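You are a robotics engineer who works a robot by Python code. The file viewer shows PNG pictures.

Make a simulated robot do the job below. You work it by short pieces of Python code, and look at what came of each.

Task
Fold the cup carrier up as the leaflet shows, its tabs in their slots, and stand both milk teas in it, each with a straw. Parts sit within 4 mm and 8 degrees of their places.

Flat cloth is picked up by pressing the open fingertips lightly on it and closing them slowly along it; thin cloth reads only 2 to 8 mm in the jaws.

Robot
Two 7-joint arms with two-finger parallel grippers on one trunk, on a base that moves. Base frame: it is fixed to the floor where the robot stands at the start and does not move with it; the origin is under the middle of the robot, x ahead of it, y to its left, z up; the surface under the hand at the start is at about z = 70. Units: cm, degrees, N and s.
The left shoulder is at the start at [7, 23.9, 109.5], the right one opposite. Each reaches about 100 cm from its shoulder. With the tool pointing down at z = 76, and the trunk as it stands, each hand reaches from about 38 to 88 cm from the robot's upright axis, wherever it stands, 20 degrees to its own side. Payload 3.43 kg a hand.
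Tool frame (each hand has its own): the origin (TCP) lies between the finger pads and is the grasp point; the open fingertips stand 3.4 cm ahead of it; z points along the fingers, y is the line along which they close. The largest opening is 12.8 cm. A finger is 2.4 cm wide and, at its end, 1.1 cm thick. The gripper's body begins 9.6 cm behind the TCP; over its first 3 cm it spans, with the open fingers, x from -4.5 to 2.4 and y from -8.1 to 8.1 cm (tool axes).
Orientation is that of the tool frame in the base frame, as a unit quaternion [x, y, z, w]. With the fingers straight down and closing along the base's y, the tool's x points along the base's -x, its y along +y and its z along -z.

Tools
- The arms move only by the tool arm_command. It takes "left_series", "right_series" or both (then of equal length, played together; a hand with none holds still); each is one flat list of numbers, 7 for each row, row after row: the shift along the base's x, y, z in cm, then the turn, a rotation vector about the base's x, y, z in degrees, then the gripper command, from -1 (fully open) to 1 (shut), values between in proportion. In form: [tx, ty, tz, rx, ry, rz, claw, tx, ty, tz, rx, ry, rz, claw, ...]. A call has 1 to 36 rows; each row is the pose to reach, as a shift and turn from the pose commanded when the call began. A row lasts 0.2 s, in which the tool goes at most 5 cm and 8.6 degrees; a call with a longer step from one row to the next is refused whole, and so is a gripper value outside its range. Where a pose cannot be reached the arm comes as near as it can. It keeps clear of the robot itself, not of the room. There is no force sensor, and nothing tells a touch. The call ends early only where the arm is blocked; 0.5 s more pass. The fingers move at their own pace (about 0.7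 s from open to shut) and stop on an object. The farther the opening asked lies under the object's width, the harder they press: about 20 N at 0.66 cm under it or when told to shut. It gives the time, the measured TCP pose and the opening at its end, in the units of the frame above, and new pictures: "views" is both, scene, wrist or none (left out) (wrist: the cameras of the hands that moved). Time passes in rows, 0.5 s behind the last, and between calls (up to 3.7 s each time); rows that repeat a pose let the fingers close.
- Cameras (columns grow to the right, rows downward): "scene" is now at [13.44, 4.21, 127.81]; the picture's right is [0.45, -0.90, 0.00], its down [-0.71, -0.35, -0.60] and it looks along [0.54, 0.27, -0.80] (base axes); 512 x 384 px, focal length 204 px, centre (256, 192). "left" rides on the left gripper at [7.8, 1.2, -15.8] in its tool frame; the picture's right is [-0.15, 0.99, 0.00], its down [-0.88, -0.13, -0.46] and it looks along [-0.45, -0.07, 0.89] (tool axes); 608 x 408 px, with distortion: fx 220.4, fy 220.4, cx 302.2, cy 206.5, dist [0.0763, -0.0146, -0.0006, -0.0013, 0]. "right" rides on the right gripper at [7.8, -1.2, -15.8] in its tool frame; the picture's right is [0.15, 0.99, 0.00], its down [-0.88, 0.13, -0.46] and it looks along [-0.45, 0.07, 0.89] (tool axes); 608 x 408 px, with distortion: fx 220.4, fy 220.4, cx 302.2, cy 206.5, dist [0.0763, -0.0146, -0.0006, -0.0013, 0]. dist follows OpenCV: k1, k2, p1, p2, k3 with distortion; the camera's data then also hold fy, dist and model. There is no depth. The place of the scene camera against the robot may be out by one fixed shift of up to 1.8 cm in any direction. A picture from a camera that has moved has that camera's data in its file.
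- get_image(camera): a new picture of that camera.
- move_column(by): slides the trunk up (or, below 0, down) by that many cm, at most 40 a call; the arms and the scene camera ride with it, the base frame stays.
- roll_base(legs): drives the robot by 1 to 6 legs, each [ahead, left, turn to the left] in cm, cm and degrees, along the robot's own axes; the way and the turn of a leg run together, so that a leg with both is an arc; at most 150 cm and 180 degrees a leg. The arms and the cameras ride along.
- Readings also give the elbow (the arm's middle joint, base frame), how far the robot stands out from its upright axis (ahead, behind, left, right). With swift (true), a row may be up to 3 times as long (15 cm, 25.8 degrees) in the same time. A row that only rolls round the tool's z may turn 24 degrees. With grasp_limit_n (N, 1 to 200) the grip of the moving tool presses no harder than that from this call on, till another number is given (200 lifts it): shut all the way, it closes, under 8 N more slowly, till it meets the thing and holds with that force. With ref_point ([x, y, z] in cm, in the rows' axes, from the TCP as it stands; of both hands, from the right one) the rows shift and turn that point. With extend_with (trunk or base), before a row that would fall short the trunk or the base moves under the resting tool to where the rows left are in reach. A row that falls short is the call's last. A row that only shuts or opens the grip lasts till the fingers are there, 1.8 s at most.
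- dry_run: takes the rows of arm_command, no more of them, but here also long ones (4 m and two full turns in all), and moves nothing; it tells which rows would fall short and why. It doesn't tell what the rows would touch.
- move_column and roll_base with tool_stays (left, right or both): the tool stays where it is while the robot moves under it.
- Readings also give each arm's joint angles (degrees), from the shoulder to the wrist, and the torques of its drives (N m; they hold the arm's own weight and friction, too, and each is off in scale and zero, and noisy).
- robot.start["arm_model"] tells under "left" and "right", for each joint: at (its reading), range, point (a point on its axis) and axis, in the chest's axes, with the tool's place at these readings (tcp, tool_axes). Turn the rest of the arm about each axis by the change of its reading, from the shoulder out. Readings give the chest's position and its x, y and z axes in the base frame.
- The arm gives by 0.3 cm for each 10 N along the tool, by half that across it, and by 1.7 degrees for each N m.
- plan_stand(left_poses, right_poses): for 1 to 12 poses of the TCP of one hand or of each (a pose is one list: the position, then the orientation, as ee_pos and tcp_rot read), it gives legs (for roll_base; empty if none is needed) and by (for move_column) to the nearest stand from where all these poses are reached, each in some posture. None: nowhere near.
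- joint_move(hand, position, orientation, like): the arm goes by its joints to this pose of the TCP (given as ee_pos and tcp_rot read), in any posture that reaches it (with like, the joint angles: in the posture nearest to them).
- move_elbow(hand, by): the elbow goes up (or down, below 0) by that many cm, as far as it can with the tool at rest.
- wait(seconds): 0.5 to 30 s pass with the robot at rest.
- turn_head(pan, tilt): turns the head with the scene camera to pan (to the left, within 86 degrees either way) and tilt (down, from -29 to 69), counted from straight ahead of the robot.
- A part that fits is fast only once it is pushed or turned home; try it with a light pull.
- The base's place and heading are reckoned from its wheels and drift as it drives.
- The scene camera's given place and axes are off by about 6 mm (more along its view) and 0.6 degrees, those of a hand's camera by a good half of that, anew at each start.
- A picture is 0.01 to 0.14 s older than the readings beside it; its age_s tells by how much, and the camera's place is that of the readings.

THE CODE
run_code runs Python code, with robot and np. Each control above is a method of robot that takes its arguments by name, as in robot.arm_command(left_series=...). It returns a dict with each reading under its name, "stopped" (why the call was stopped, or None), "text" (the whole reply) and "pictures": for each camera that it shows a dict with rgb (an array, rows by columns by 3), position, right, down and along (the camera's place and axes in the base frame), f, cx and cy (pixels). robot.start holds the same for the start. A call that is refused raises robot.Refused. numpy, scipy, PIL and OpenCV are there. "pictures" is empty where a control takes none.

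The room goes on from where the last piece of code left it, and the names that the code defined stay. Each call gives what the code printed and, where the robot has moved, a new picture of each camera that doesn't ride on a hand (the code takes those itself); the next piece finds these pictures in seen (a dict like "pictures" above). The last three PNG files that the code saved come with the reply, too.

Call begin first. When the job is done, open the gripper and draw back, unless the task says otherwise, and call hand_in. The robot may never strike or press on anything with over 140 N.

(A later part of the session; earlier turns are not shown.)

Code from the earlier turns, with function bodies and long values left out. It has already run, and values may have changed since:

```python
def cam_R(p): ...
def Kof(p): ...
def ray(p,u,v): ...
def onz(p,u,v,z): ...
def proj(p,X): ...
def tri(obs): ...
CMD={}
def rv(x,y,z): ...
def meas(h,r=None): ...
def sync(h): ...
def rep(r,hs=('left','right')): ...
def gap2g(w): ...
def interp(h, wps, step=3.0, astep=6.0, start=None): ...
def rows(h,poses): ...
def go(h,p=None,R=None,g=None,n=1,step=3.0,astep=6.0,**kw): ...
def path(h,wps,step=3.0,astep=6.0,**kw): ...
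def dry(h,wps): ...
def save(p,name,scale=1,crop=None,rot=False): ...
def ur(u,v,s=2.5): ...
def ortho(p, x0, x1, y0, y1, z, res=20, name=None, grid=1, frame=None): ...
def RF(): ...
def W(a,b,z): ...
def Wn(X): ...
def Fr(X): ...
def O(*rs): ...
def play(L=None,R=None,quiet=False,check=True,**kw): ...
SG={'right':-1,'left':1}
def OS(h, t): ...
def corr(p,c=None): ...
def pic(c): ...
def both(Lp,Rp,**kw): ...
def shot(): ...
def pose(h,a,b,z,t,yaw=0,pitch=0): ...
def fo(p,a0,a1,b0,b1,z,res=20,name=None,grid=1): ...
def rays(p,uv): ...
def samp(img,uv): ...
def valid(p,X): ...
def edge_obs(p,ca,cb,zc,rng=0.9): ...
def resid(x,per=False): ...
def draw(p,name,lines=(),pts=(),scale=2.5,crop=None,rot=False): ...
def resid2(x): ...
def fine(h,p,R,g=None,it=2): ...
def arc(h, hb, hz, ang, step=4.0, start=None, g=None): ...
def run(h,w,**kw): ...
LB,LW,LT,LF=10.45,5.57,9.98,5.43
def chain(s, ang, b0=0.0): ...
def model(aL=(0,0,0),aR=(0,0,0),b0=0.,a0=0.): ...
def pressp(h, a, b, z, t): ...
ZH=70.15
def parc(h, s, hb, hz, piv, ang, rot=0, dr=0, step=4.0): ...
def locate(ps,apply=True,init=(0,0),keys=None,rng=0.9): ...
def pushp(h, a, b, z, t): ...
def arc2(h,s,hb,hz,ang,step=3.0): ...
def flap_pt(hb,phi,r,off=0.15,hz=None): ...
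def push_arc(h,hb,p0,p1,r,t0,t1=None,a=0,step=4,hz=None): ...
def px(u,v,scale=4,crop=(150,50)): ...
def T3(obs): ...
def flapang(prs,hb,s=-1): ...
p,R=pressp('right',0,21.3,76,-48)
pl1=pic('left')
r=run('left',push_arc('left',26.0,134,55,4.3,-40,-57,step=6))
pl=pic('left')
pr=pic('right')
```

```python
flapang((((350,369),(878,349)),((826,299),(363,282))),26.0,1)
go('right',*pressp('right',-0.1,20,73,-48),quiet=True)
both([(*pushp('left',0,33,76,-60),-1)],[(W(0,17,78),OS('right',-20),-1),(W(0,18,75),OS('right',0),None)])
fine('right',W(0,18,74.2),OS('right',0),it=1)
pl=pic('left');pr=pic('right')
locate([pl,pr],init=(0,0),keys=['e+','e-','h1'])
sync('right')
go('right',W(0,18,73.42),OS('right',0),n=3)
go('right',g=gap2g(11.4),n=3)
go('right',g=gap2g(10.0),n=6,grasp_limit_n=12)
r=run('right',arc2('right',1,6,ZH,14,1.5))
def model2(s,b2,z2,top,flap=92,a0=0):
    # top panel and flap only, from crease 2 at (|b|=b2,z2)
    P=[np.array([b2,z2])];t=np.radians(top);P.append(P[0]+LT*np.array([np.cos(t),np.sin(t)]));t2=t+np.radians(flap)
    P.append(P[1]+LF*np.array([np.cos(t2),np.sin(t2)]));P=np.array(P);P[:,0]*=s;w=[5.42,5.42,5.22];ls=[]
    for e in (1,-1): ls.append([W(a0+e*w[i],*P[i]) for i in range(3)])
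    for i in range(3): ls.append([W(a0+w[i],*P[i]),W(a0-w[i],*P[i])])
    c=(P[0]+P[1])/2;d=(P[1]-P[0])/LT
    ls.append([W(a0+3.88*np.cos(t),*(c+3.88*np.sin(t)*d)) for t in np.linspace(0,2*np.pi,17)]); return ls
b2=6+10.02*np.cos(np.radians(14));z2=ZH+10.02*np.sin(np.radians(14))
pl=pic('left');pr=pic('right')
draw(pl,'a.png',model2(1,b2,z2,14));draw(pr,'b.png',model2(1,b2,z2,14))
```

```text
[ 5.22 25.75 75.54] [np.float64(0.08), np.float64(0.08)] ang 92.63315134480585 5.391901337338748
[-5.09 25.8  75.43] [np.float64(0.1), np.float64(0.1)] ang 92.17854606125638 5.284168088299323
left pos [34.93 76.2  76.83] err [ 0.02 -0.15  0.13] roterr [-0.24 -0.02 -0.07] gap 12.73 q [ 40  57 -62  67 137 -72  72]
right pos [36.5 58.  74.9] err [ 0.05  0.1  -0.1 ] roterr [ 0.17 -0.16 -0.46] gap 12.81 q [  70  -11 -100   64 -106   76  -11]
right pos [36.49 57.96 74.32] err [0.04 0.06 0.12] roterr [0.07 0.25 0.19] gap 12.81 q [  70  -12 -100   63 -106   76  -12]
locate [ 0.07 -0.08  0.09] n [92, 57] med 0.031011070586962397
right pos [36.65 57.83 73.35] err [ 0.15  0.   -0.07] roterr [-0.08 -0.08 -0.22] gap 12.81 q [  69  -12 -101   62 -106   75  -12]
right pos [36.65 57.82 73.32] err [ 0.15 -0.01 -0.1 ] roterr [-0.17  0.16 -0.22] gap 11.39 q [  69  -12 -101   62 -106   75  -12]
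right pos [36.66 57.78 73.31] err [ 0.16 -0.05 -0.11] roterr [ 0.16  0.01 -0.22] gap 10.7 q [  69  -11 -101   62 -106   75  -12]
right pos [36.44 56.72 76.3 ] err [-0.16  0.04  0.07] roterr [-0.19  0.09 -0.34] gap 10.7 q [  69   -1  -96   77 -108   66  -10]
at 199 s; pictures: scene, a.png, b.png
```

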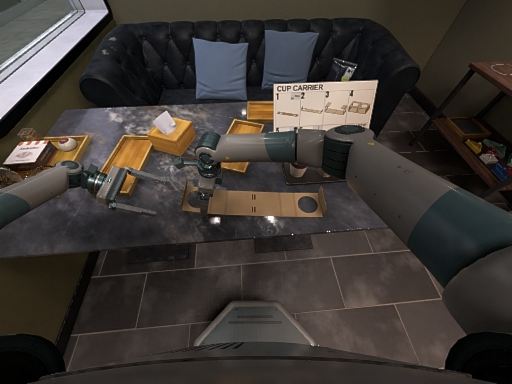

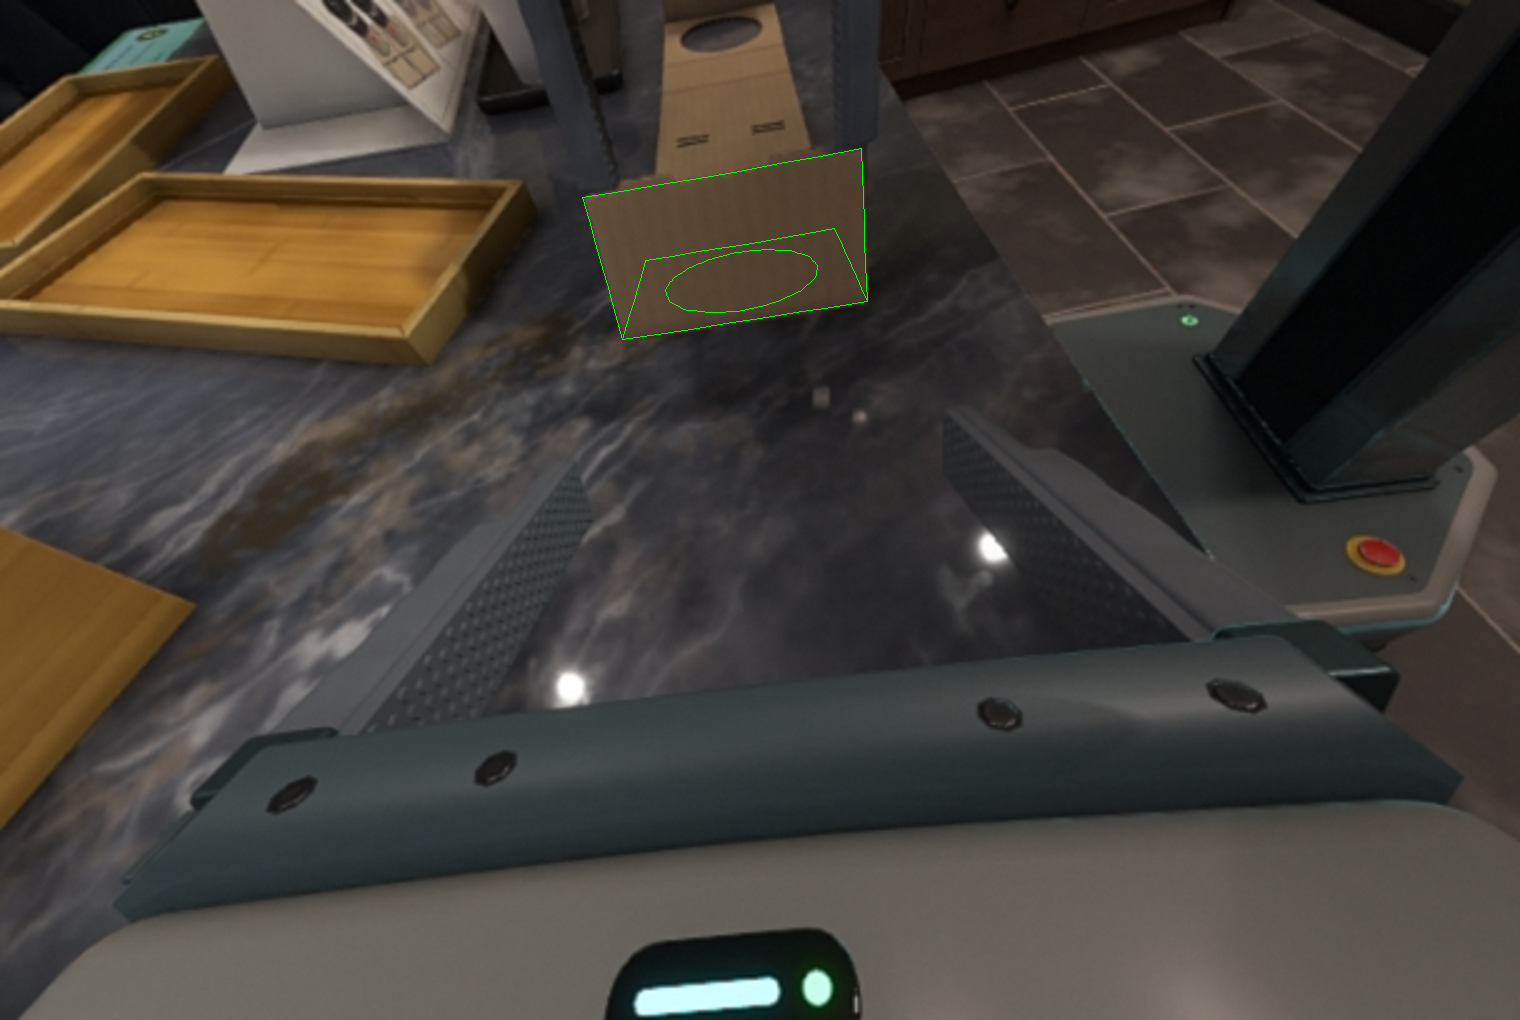

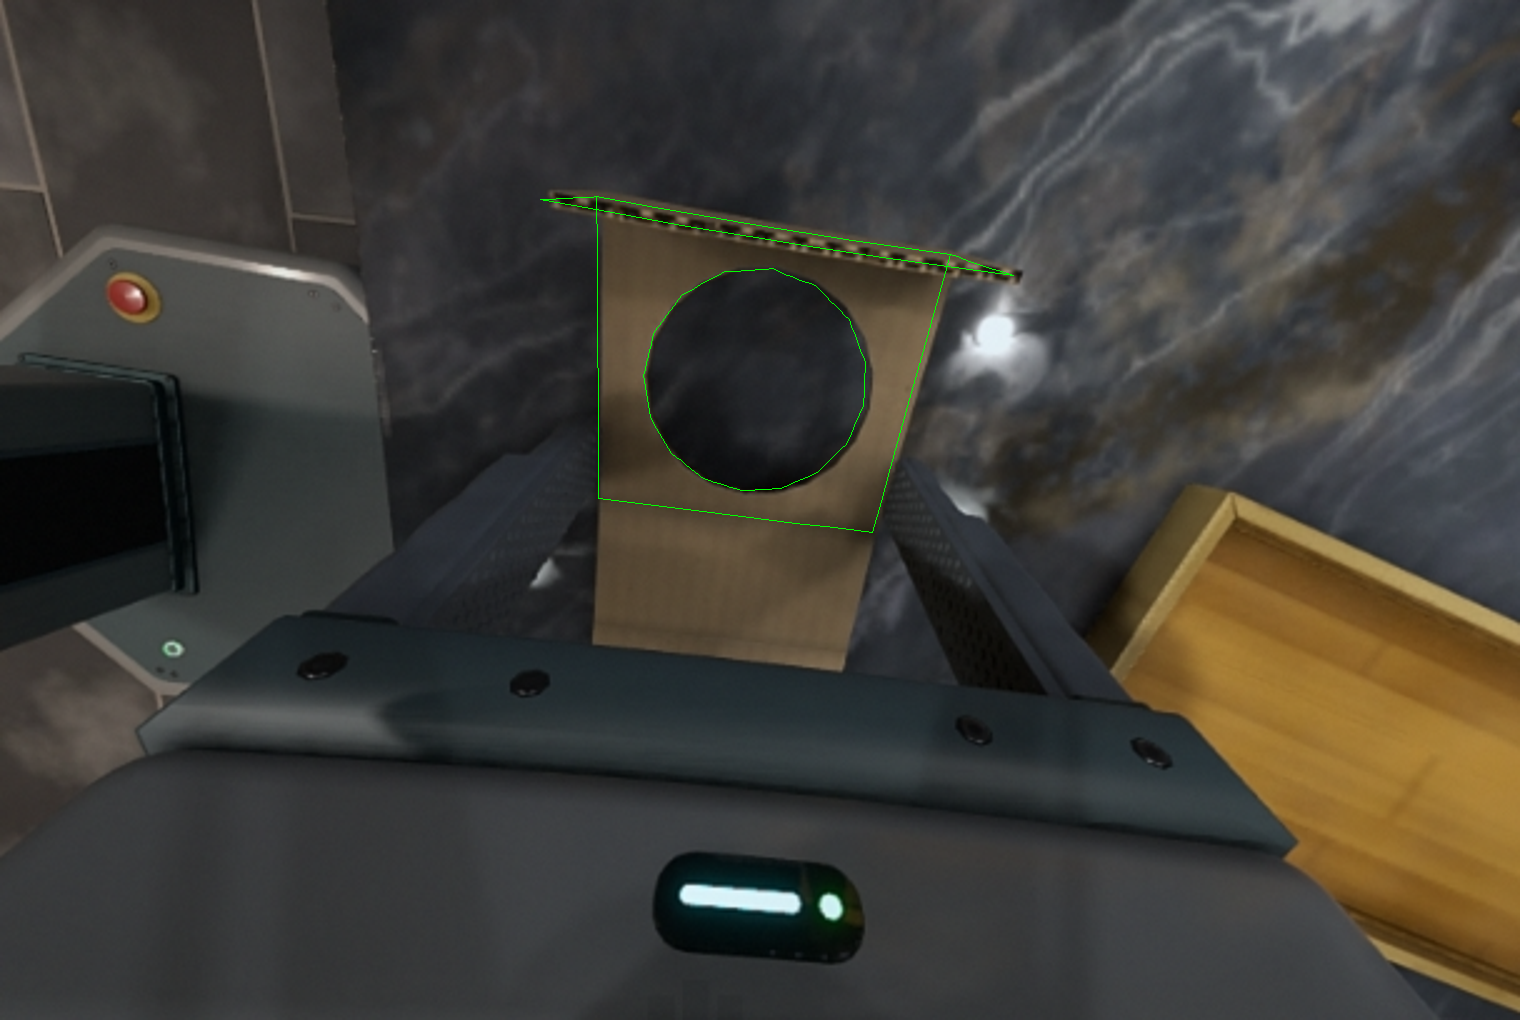

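```python
def tipp(h,a,b,z,t):
    R=OS(h,t); return W(a,b,z)-R.apply([0,0,3.4]),R
GR={}
def panelT(s,b2,z2,phi,a=0): return W(a,s*b2,z2),RF()*rv(s*phi,0,0)
def setgrip(h,b2,z2,phi,use_meas=True):
    o,R=panelT(SG[h],b2,z2,phi); p,Rh=meas(h) if use_meas else (CMD[h]['p'],CMD[h]['R'])
    GR[h]=(R.inv().apply(p-o),R.inv()*Rh)
def top_pose(h,b2,z2,phi,a=0):
    o,R=panelT(SG[h],b2,z2,phi,a); return o+R.apply(GR[h][0]),R*GR[h][1]
path('left',[(*tipp('left',0,27,75.5,-60),None),(*tipp('left',0,21.2,72.9,-60),None)],step=1.5)
fine('left',*tipp('left',0,21.1,72.85,-60),it=1)
go('left',g=gap2g(11.3),n=3)
go('left',g=gap2g(9.9),n=6,grasp_limit_n=20)
sync('left'); setgrip('left',b2,z2,14)
go('right',g=-1,n=3)
p=CMD['right']['p']
path('right',[(p+[0,0,3]+RF().apply([0,-2,0]),None,None),(W(0,5,83),OS('right',-35),None),(W(0,-6,82),OS('right',-55),None)])
pl=pic('left');pr=pic('right')
draw(pl,'a.png',model2(1,b2,z2,14));draw(pr,'b.png',model2(1,b2,z2,14))
```

```text
left pos [36.16 63.96 74.78] err [0.18 0.01 0.18] roterr [-0.24 -0.02 -0.16] gap 12.73 q [ 40  52 -67  79 132 -57  80]
left pos [35.9  63.51 74.47] err [-0.09 -0.34 -0.08] roterr [0.22 0.13 0.23] gap 12.73 q [ 40  52 -67  80 132 -56  81]
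left pos [35.85 63.7  74.5 ] err [-0.14 -0.15 -0.05] roterr [ 0.06 -0.28  0.18] gap 11.26 q [ 40  52 -67  80 132 -56  81]
left pos [35.85 63.68 74.46] err [-0.14 -0.17 -0.09] roterr [-0.06 -0.09  0.36] gap 10.75 q [ 40  52 -67  80 132 -56  81]
right pos [36.42 56.62 76.25] err [-0.18 -0.06  0.02] roterr [ 0.15 -0.1   0.04] gap 12.82 q [  69   -1  -96   77 -108   66  -10]
right pos [38.42 33.84 82.2 ] err [-0.11 -0.07  0.2 ] roterr [-0.21  0.13 -0.2 ] gap 12.82 q [ 52  42 -76  99 -76  42 -57]
at 210 s; pictures: scene, a.png, b.png
```

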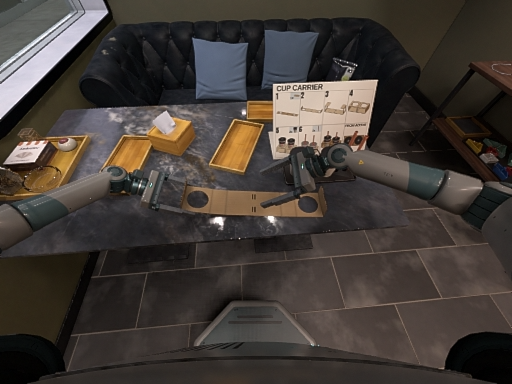

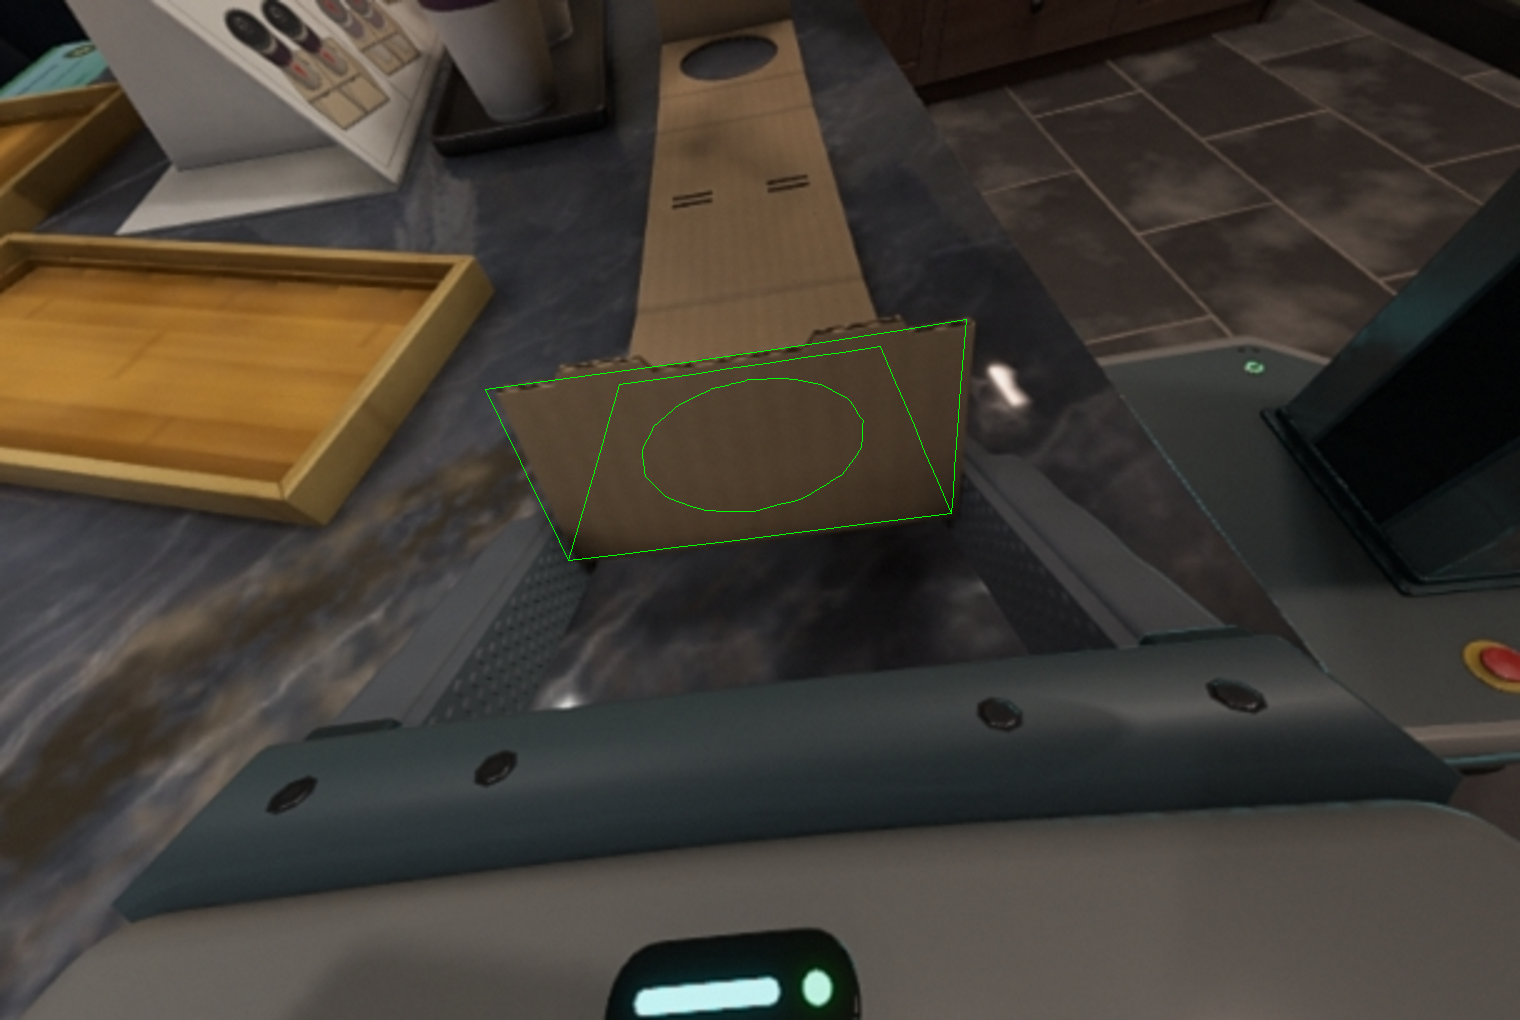

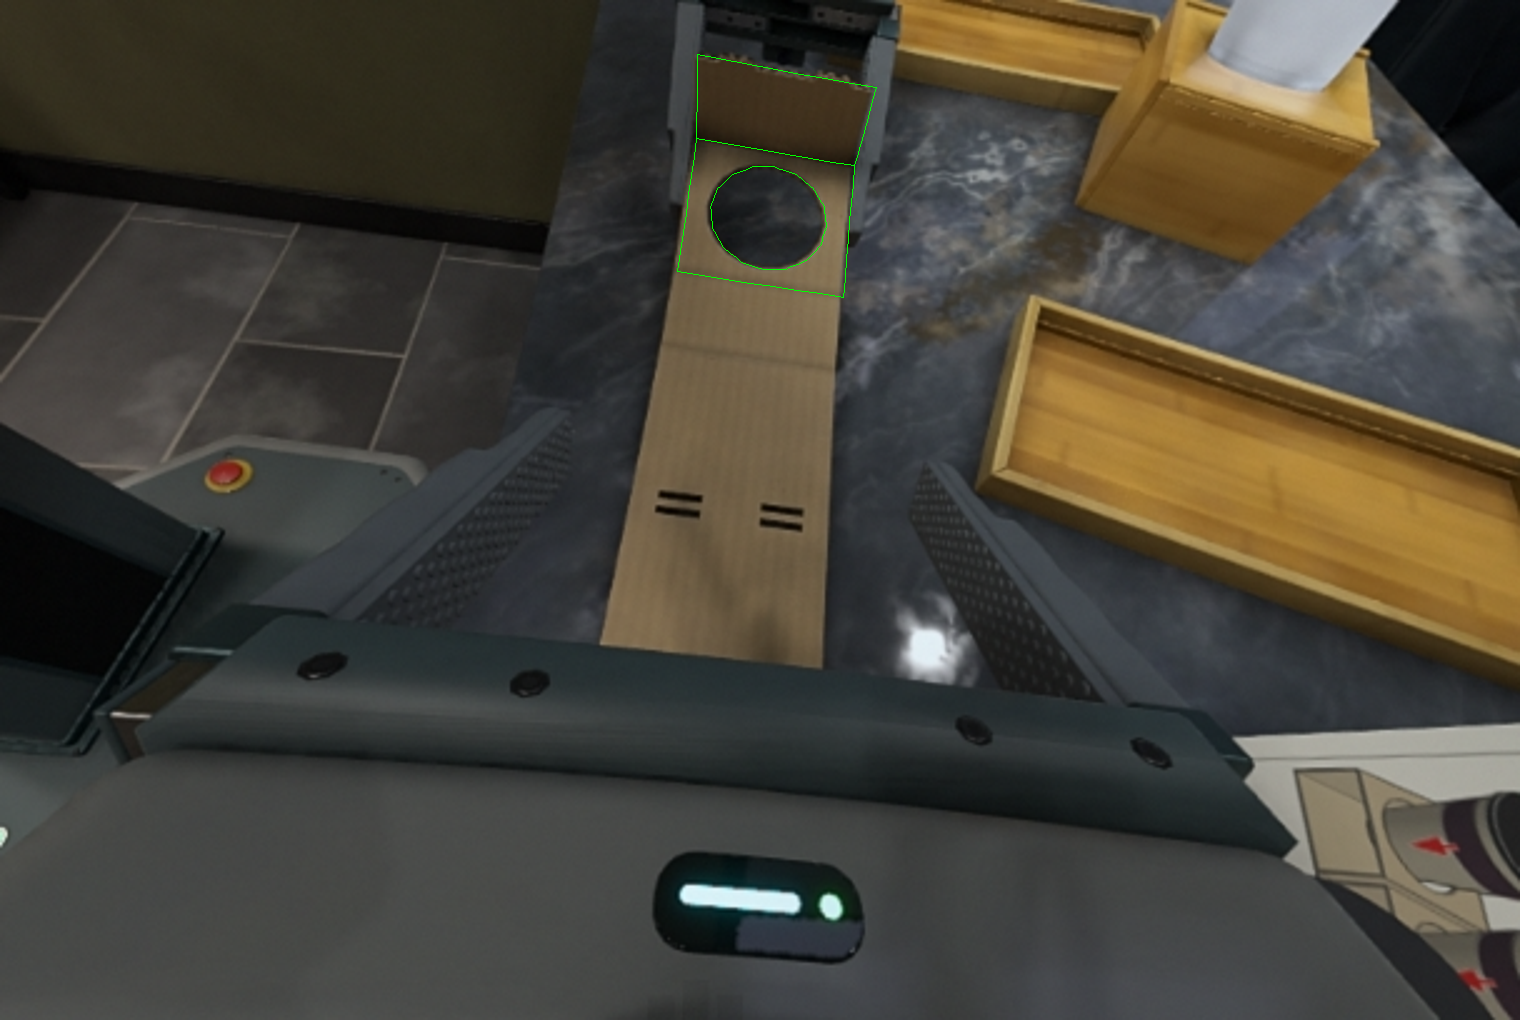

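```python
B2=16.02
def top_path(h,states,step=3.0):
    out=[]
    for s0,s1 in zip(states[:-1],states[1:]):
        s0=np.array(s0,float);s1=np.array(s1,float); n=max(1,int(np.ceil(abs(s1[2]-s0[2])/step)),int(np.ceil(np.linalg.norm(s1[:2]-s0[:2])/0.5)))
        for i in range(1,n+1): out.append((*top_pose(h,*(s0+(s1-s0)*i/n)),None))
    return interp(h,out)
r=run('left',top_path('left',[(b2,z2,14),(B2,ZH+0.3,32),(B2,ZH+0.05,40),(B2,ZH+0.05,60)])); print(r['left_joint torques'])
pl=pic('left');pr=pic('right')
draw(pl,'a.png',model(aL=(0,60,92),aR=(0,0,93)));draw(pr,'b.png',model(aL=(0,60,92),aR=(0,0,93)))
```

```text
left pos [36.15 60.11 77.49] err [ 0.   -0.03  0.11] roterr [-0.34  0.17 -0.12] gap 10.74 q [ 66  48 -90 104  77 -65 147]
[20.35, 4.51, 7.84, 1.94, -0.05, 0.0, 0.03]
at 214 s; pictures: scene, a.png, b.png
```

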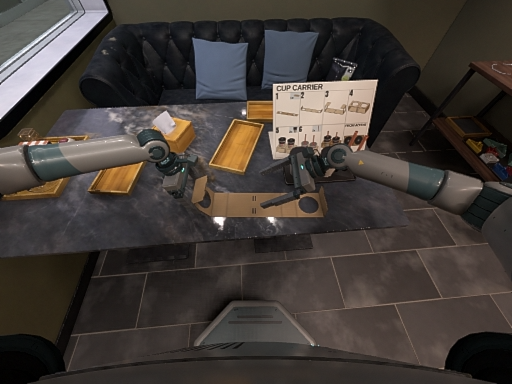

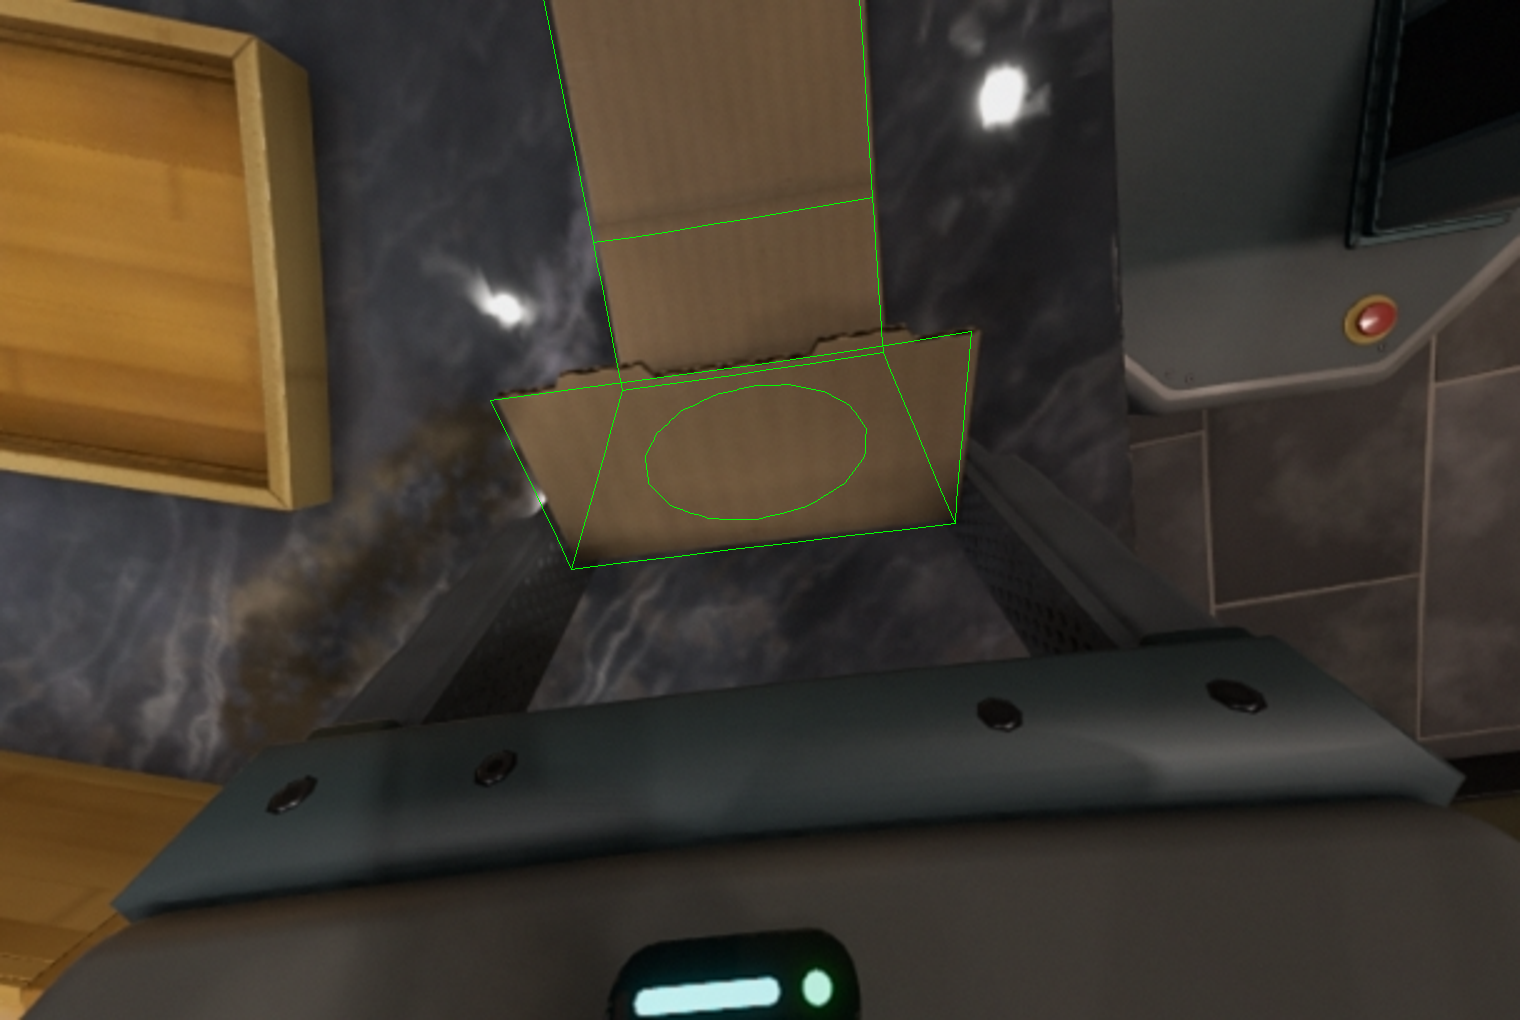

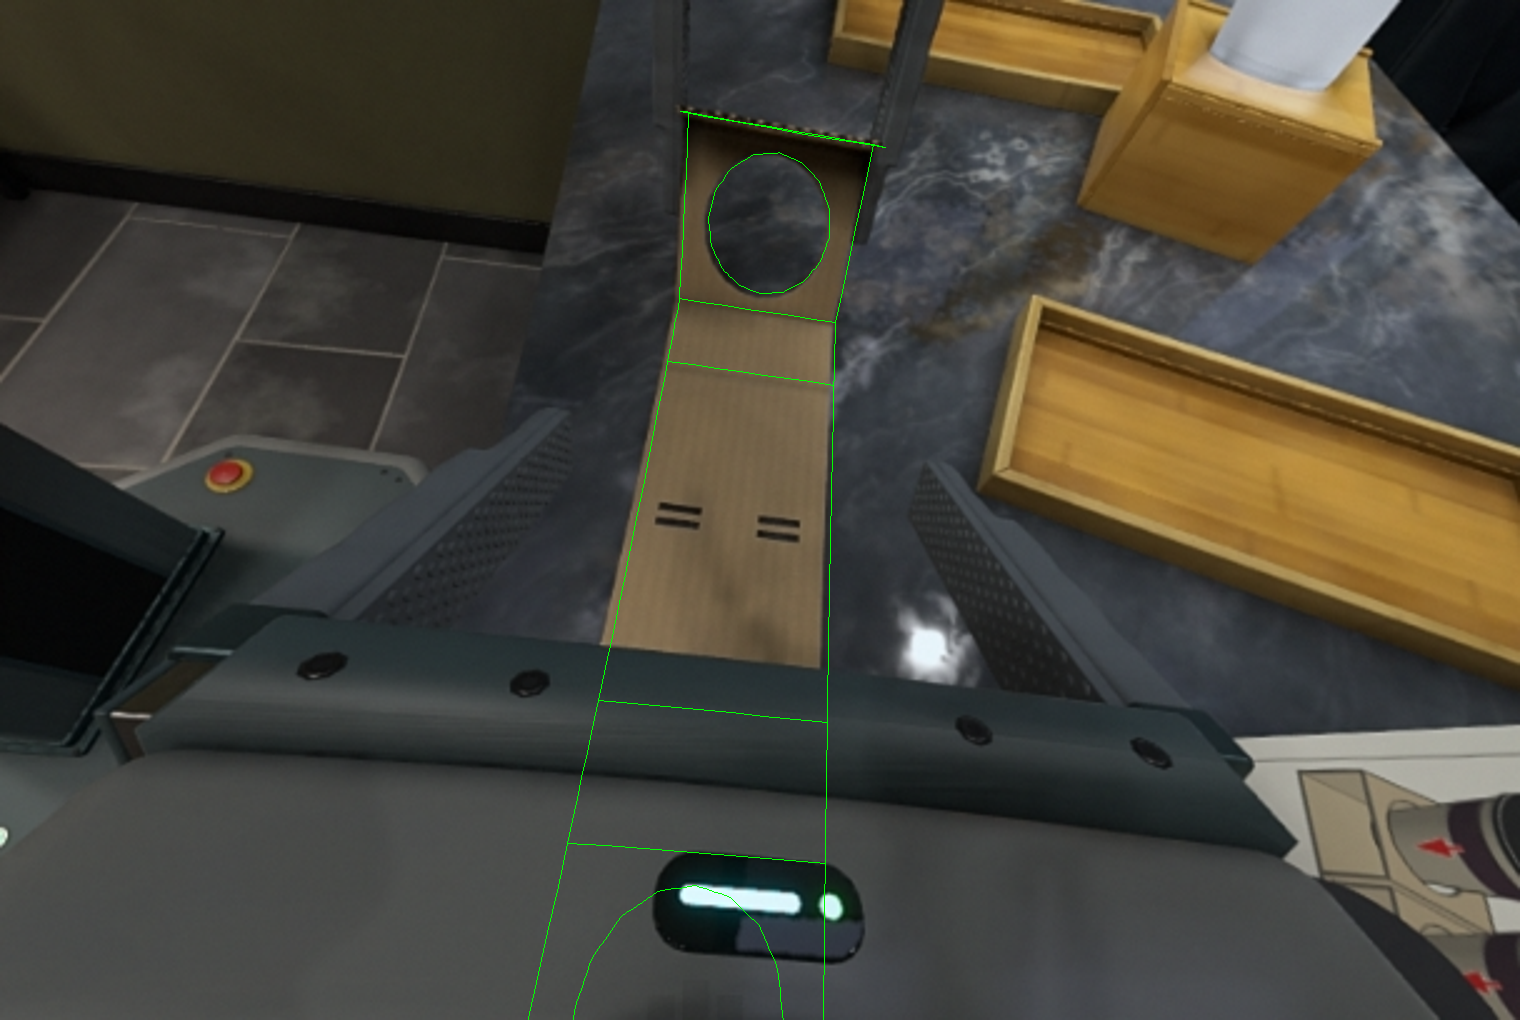

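```python
r=run('left',top_path('left',[(B2,ZH+0.05,60),(B2,ZH+0.05,94)])); print(r['left_joint torques'])
pr=pic('right');draw(pr,'a.png',model(aL=(0,94,92),aR=(0,0,93)),scale=4,crop=(150,0,460,260))
r=run('left',top_path('left',[(B2,ZH+0.05,94),(B2,ZH+0.05,55)],5))
go('left',g=-1,n=4)
pl=pic('left');pr=pic('right')
draw(pl,'b.png',model(aL=(0,55,92),aR=(0,0,93)));draw(pr,'c.png',model(aL=(0,55,92),aR=(0,0,93)),scale=4,crop=(150,0,460,260))
```

```text
left pos [36.68 55.18 78.72] err [ 0.13 -0.22  0.15] roterr [-0.06 -0.13 -0.14] gap 10.74 q [  74   25 -102  100   68  -94  169]
[23.6, -0.49, 7.31, 1.81, 0.17, -0.28, 0.0]
left pos [36.11 60.71 76.84] err [ 0.01 -0.04 -0.14] roterr [-0.19  0.25 -0.37] gap 10.74 q [ 64  50 -89 103  81 -60 141]
left pos [36.13 60.69 76.84] err [ 0.03 -0.06 -0.14] roterr [ 0.3   0.45 -0.31] gap 12.79 q [ 64  49 -89 102  81 -60 141]
at 221 s; pictures: scene, a.png, b.png, c.png
```

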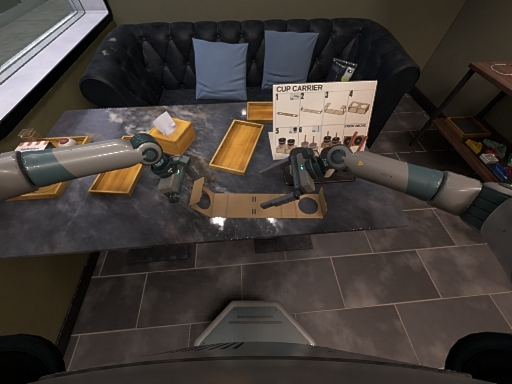

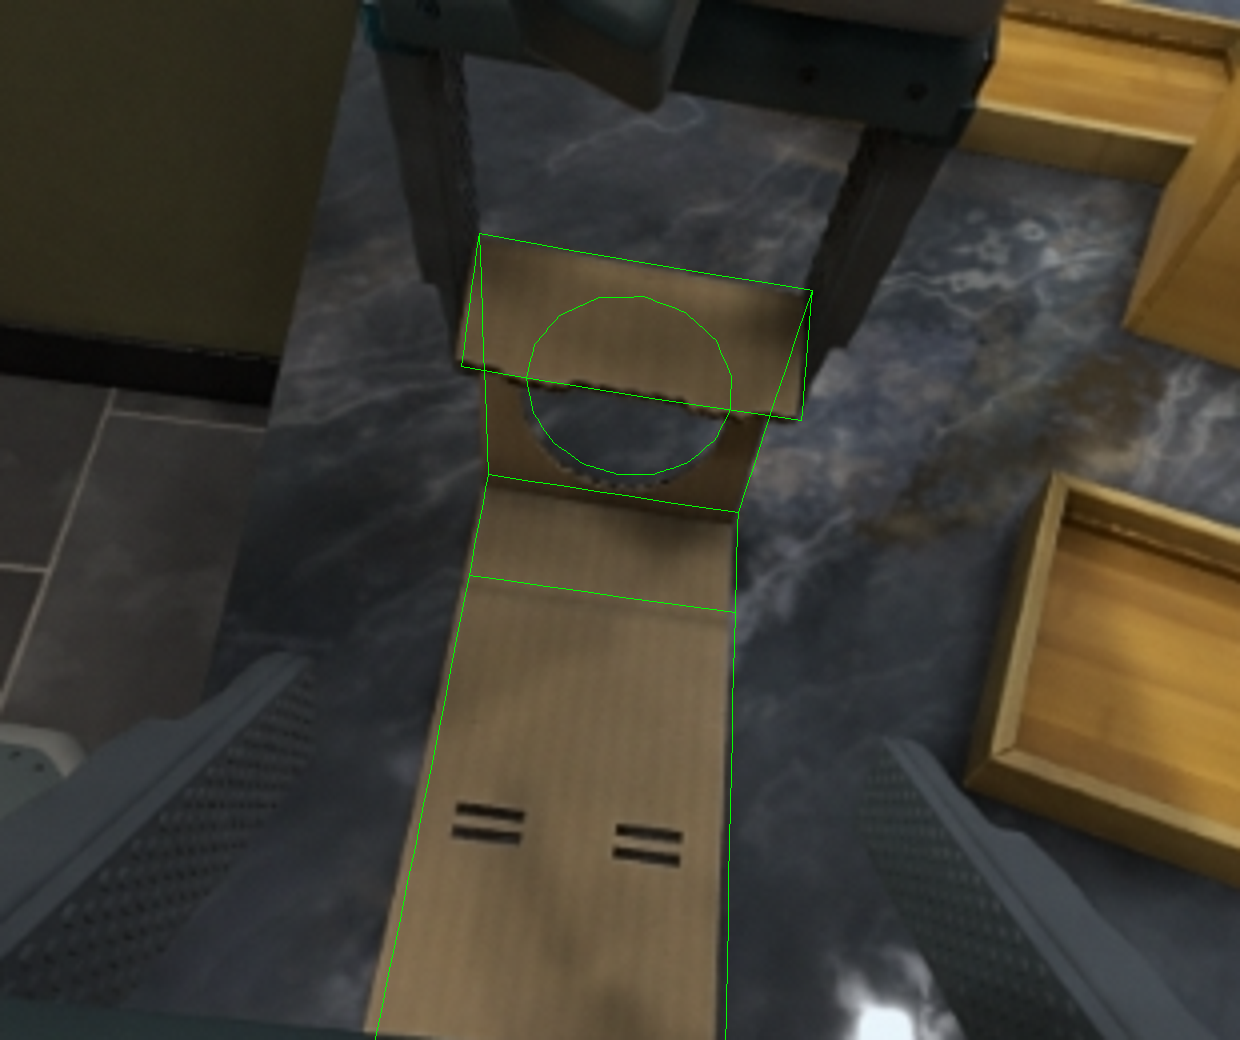

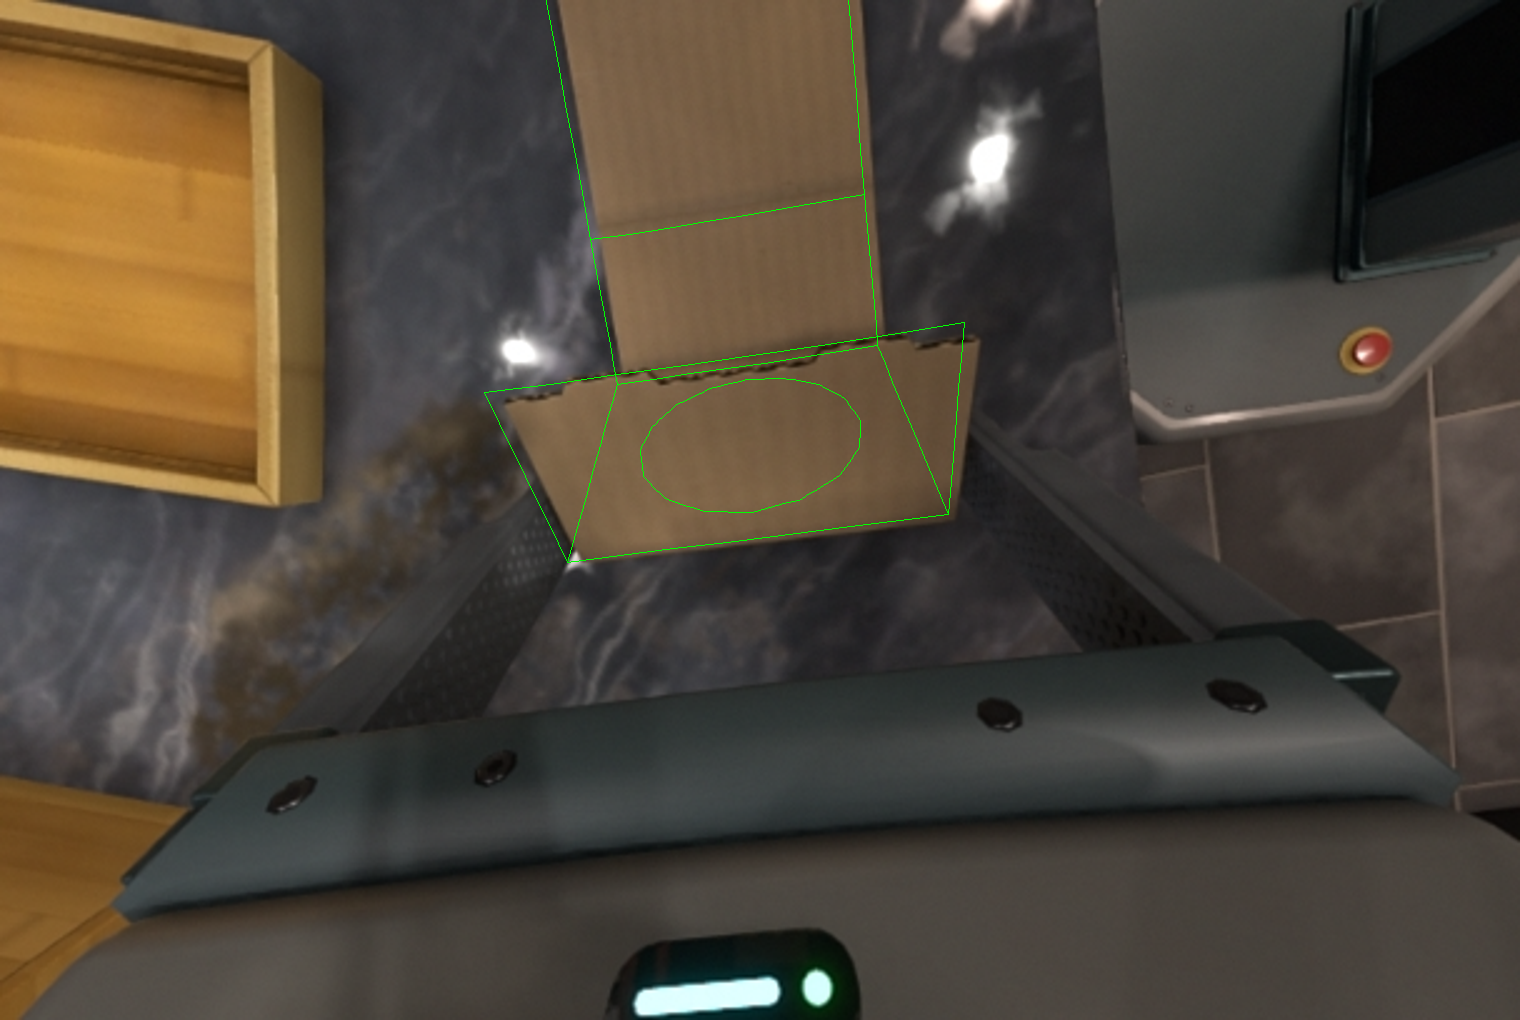

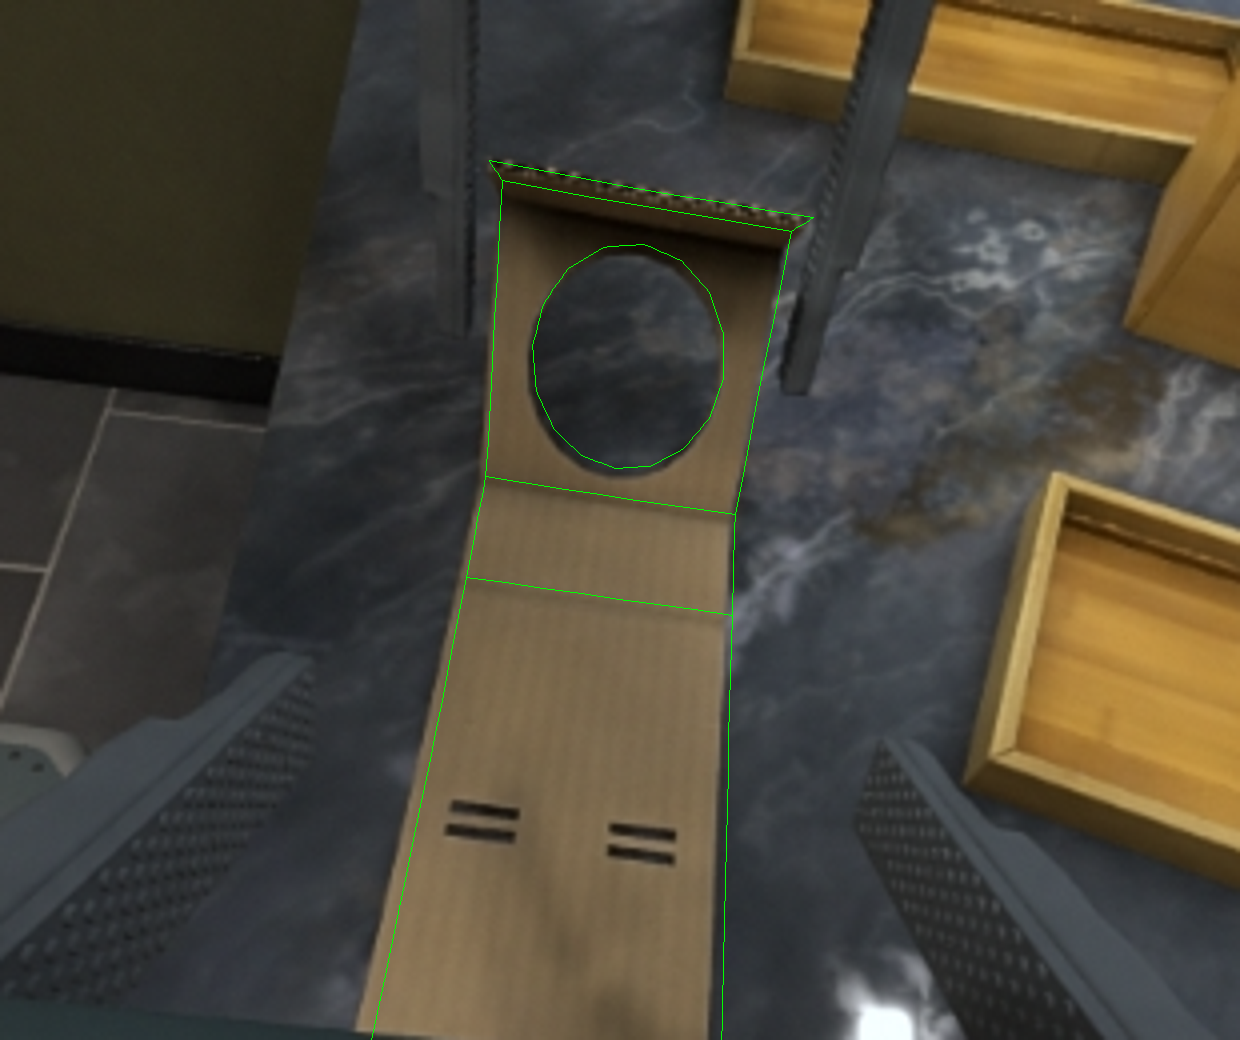

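```python
p=CMD['left']['p']; z=CMD['left']['R'].apply([0,0,1])
both([(p-12*z,None,None),(W(0,12,90),OS('left',-25),None)],[(W(0,-30,83),OS('right',-55),None),(*pushp('right',0,-34,77,-60),None)])
path('left',[(W(0,-12,86),OS('left',-25),None),(W(0,-17,79),OS('left',-10),None),(W(0,-18,75.5),OS('left',0),None)])
pl=pic('left');pr=pic('right')
locate([pl,pr],init=(-0.4,-0.2),keys=['e+','e-','h-1'])
draw(pl,'a.png',model(aL=(0,52,92),aR=(0,0,93)));draw(pr,'b.png',model(aL=(0,52,92),aR=(0,0,93)))
```

```text
left pos [37.11 51.83 90.13] err [ 0.1  -0.02  0.13] roterr [ 0.3   0.2  -0.24] gap 12.79 q [ 73  45 -84 111  88 -66 153]
right pos [41.19  2.43 77.7 ] err [ 0.   -0.08 -0.  ] roterr [-0.35  0.22 -0.22] gap 12.82 q [  40   57  -60   69  -45   72 -106]
left pos [39.51 21.86 75.51] err [-0.03 -0.1   0.01] roterr [-0.   -0.   -0.39] gap 12.79 q [  70   -8 -100   68   74  -77  170]
locate [-0.54 -0.33 -0.75] n [70, 100] med 0.04459559592088702
at 229 s; pictures: scene, a.png, b.png
```

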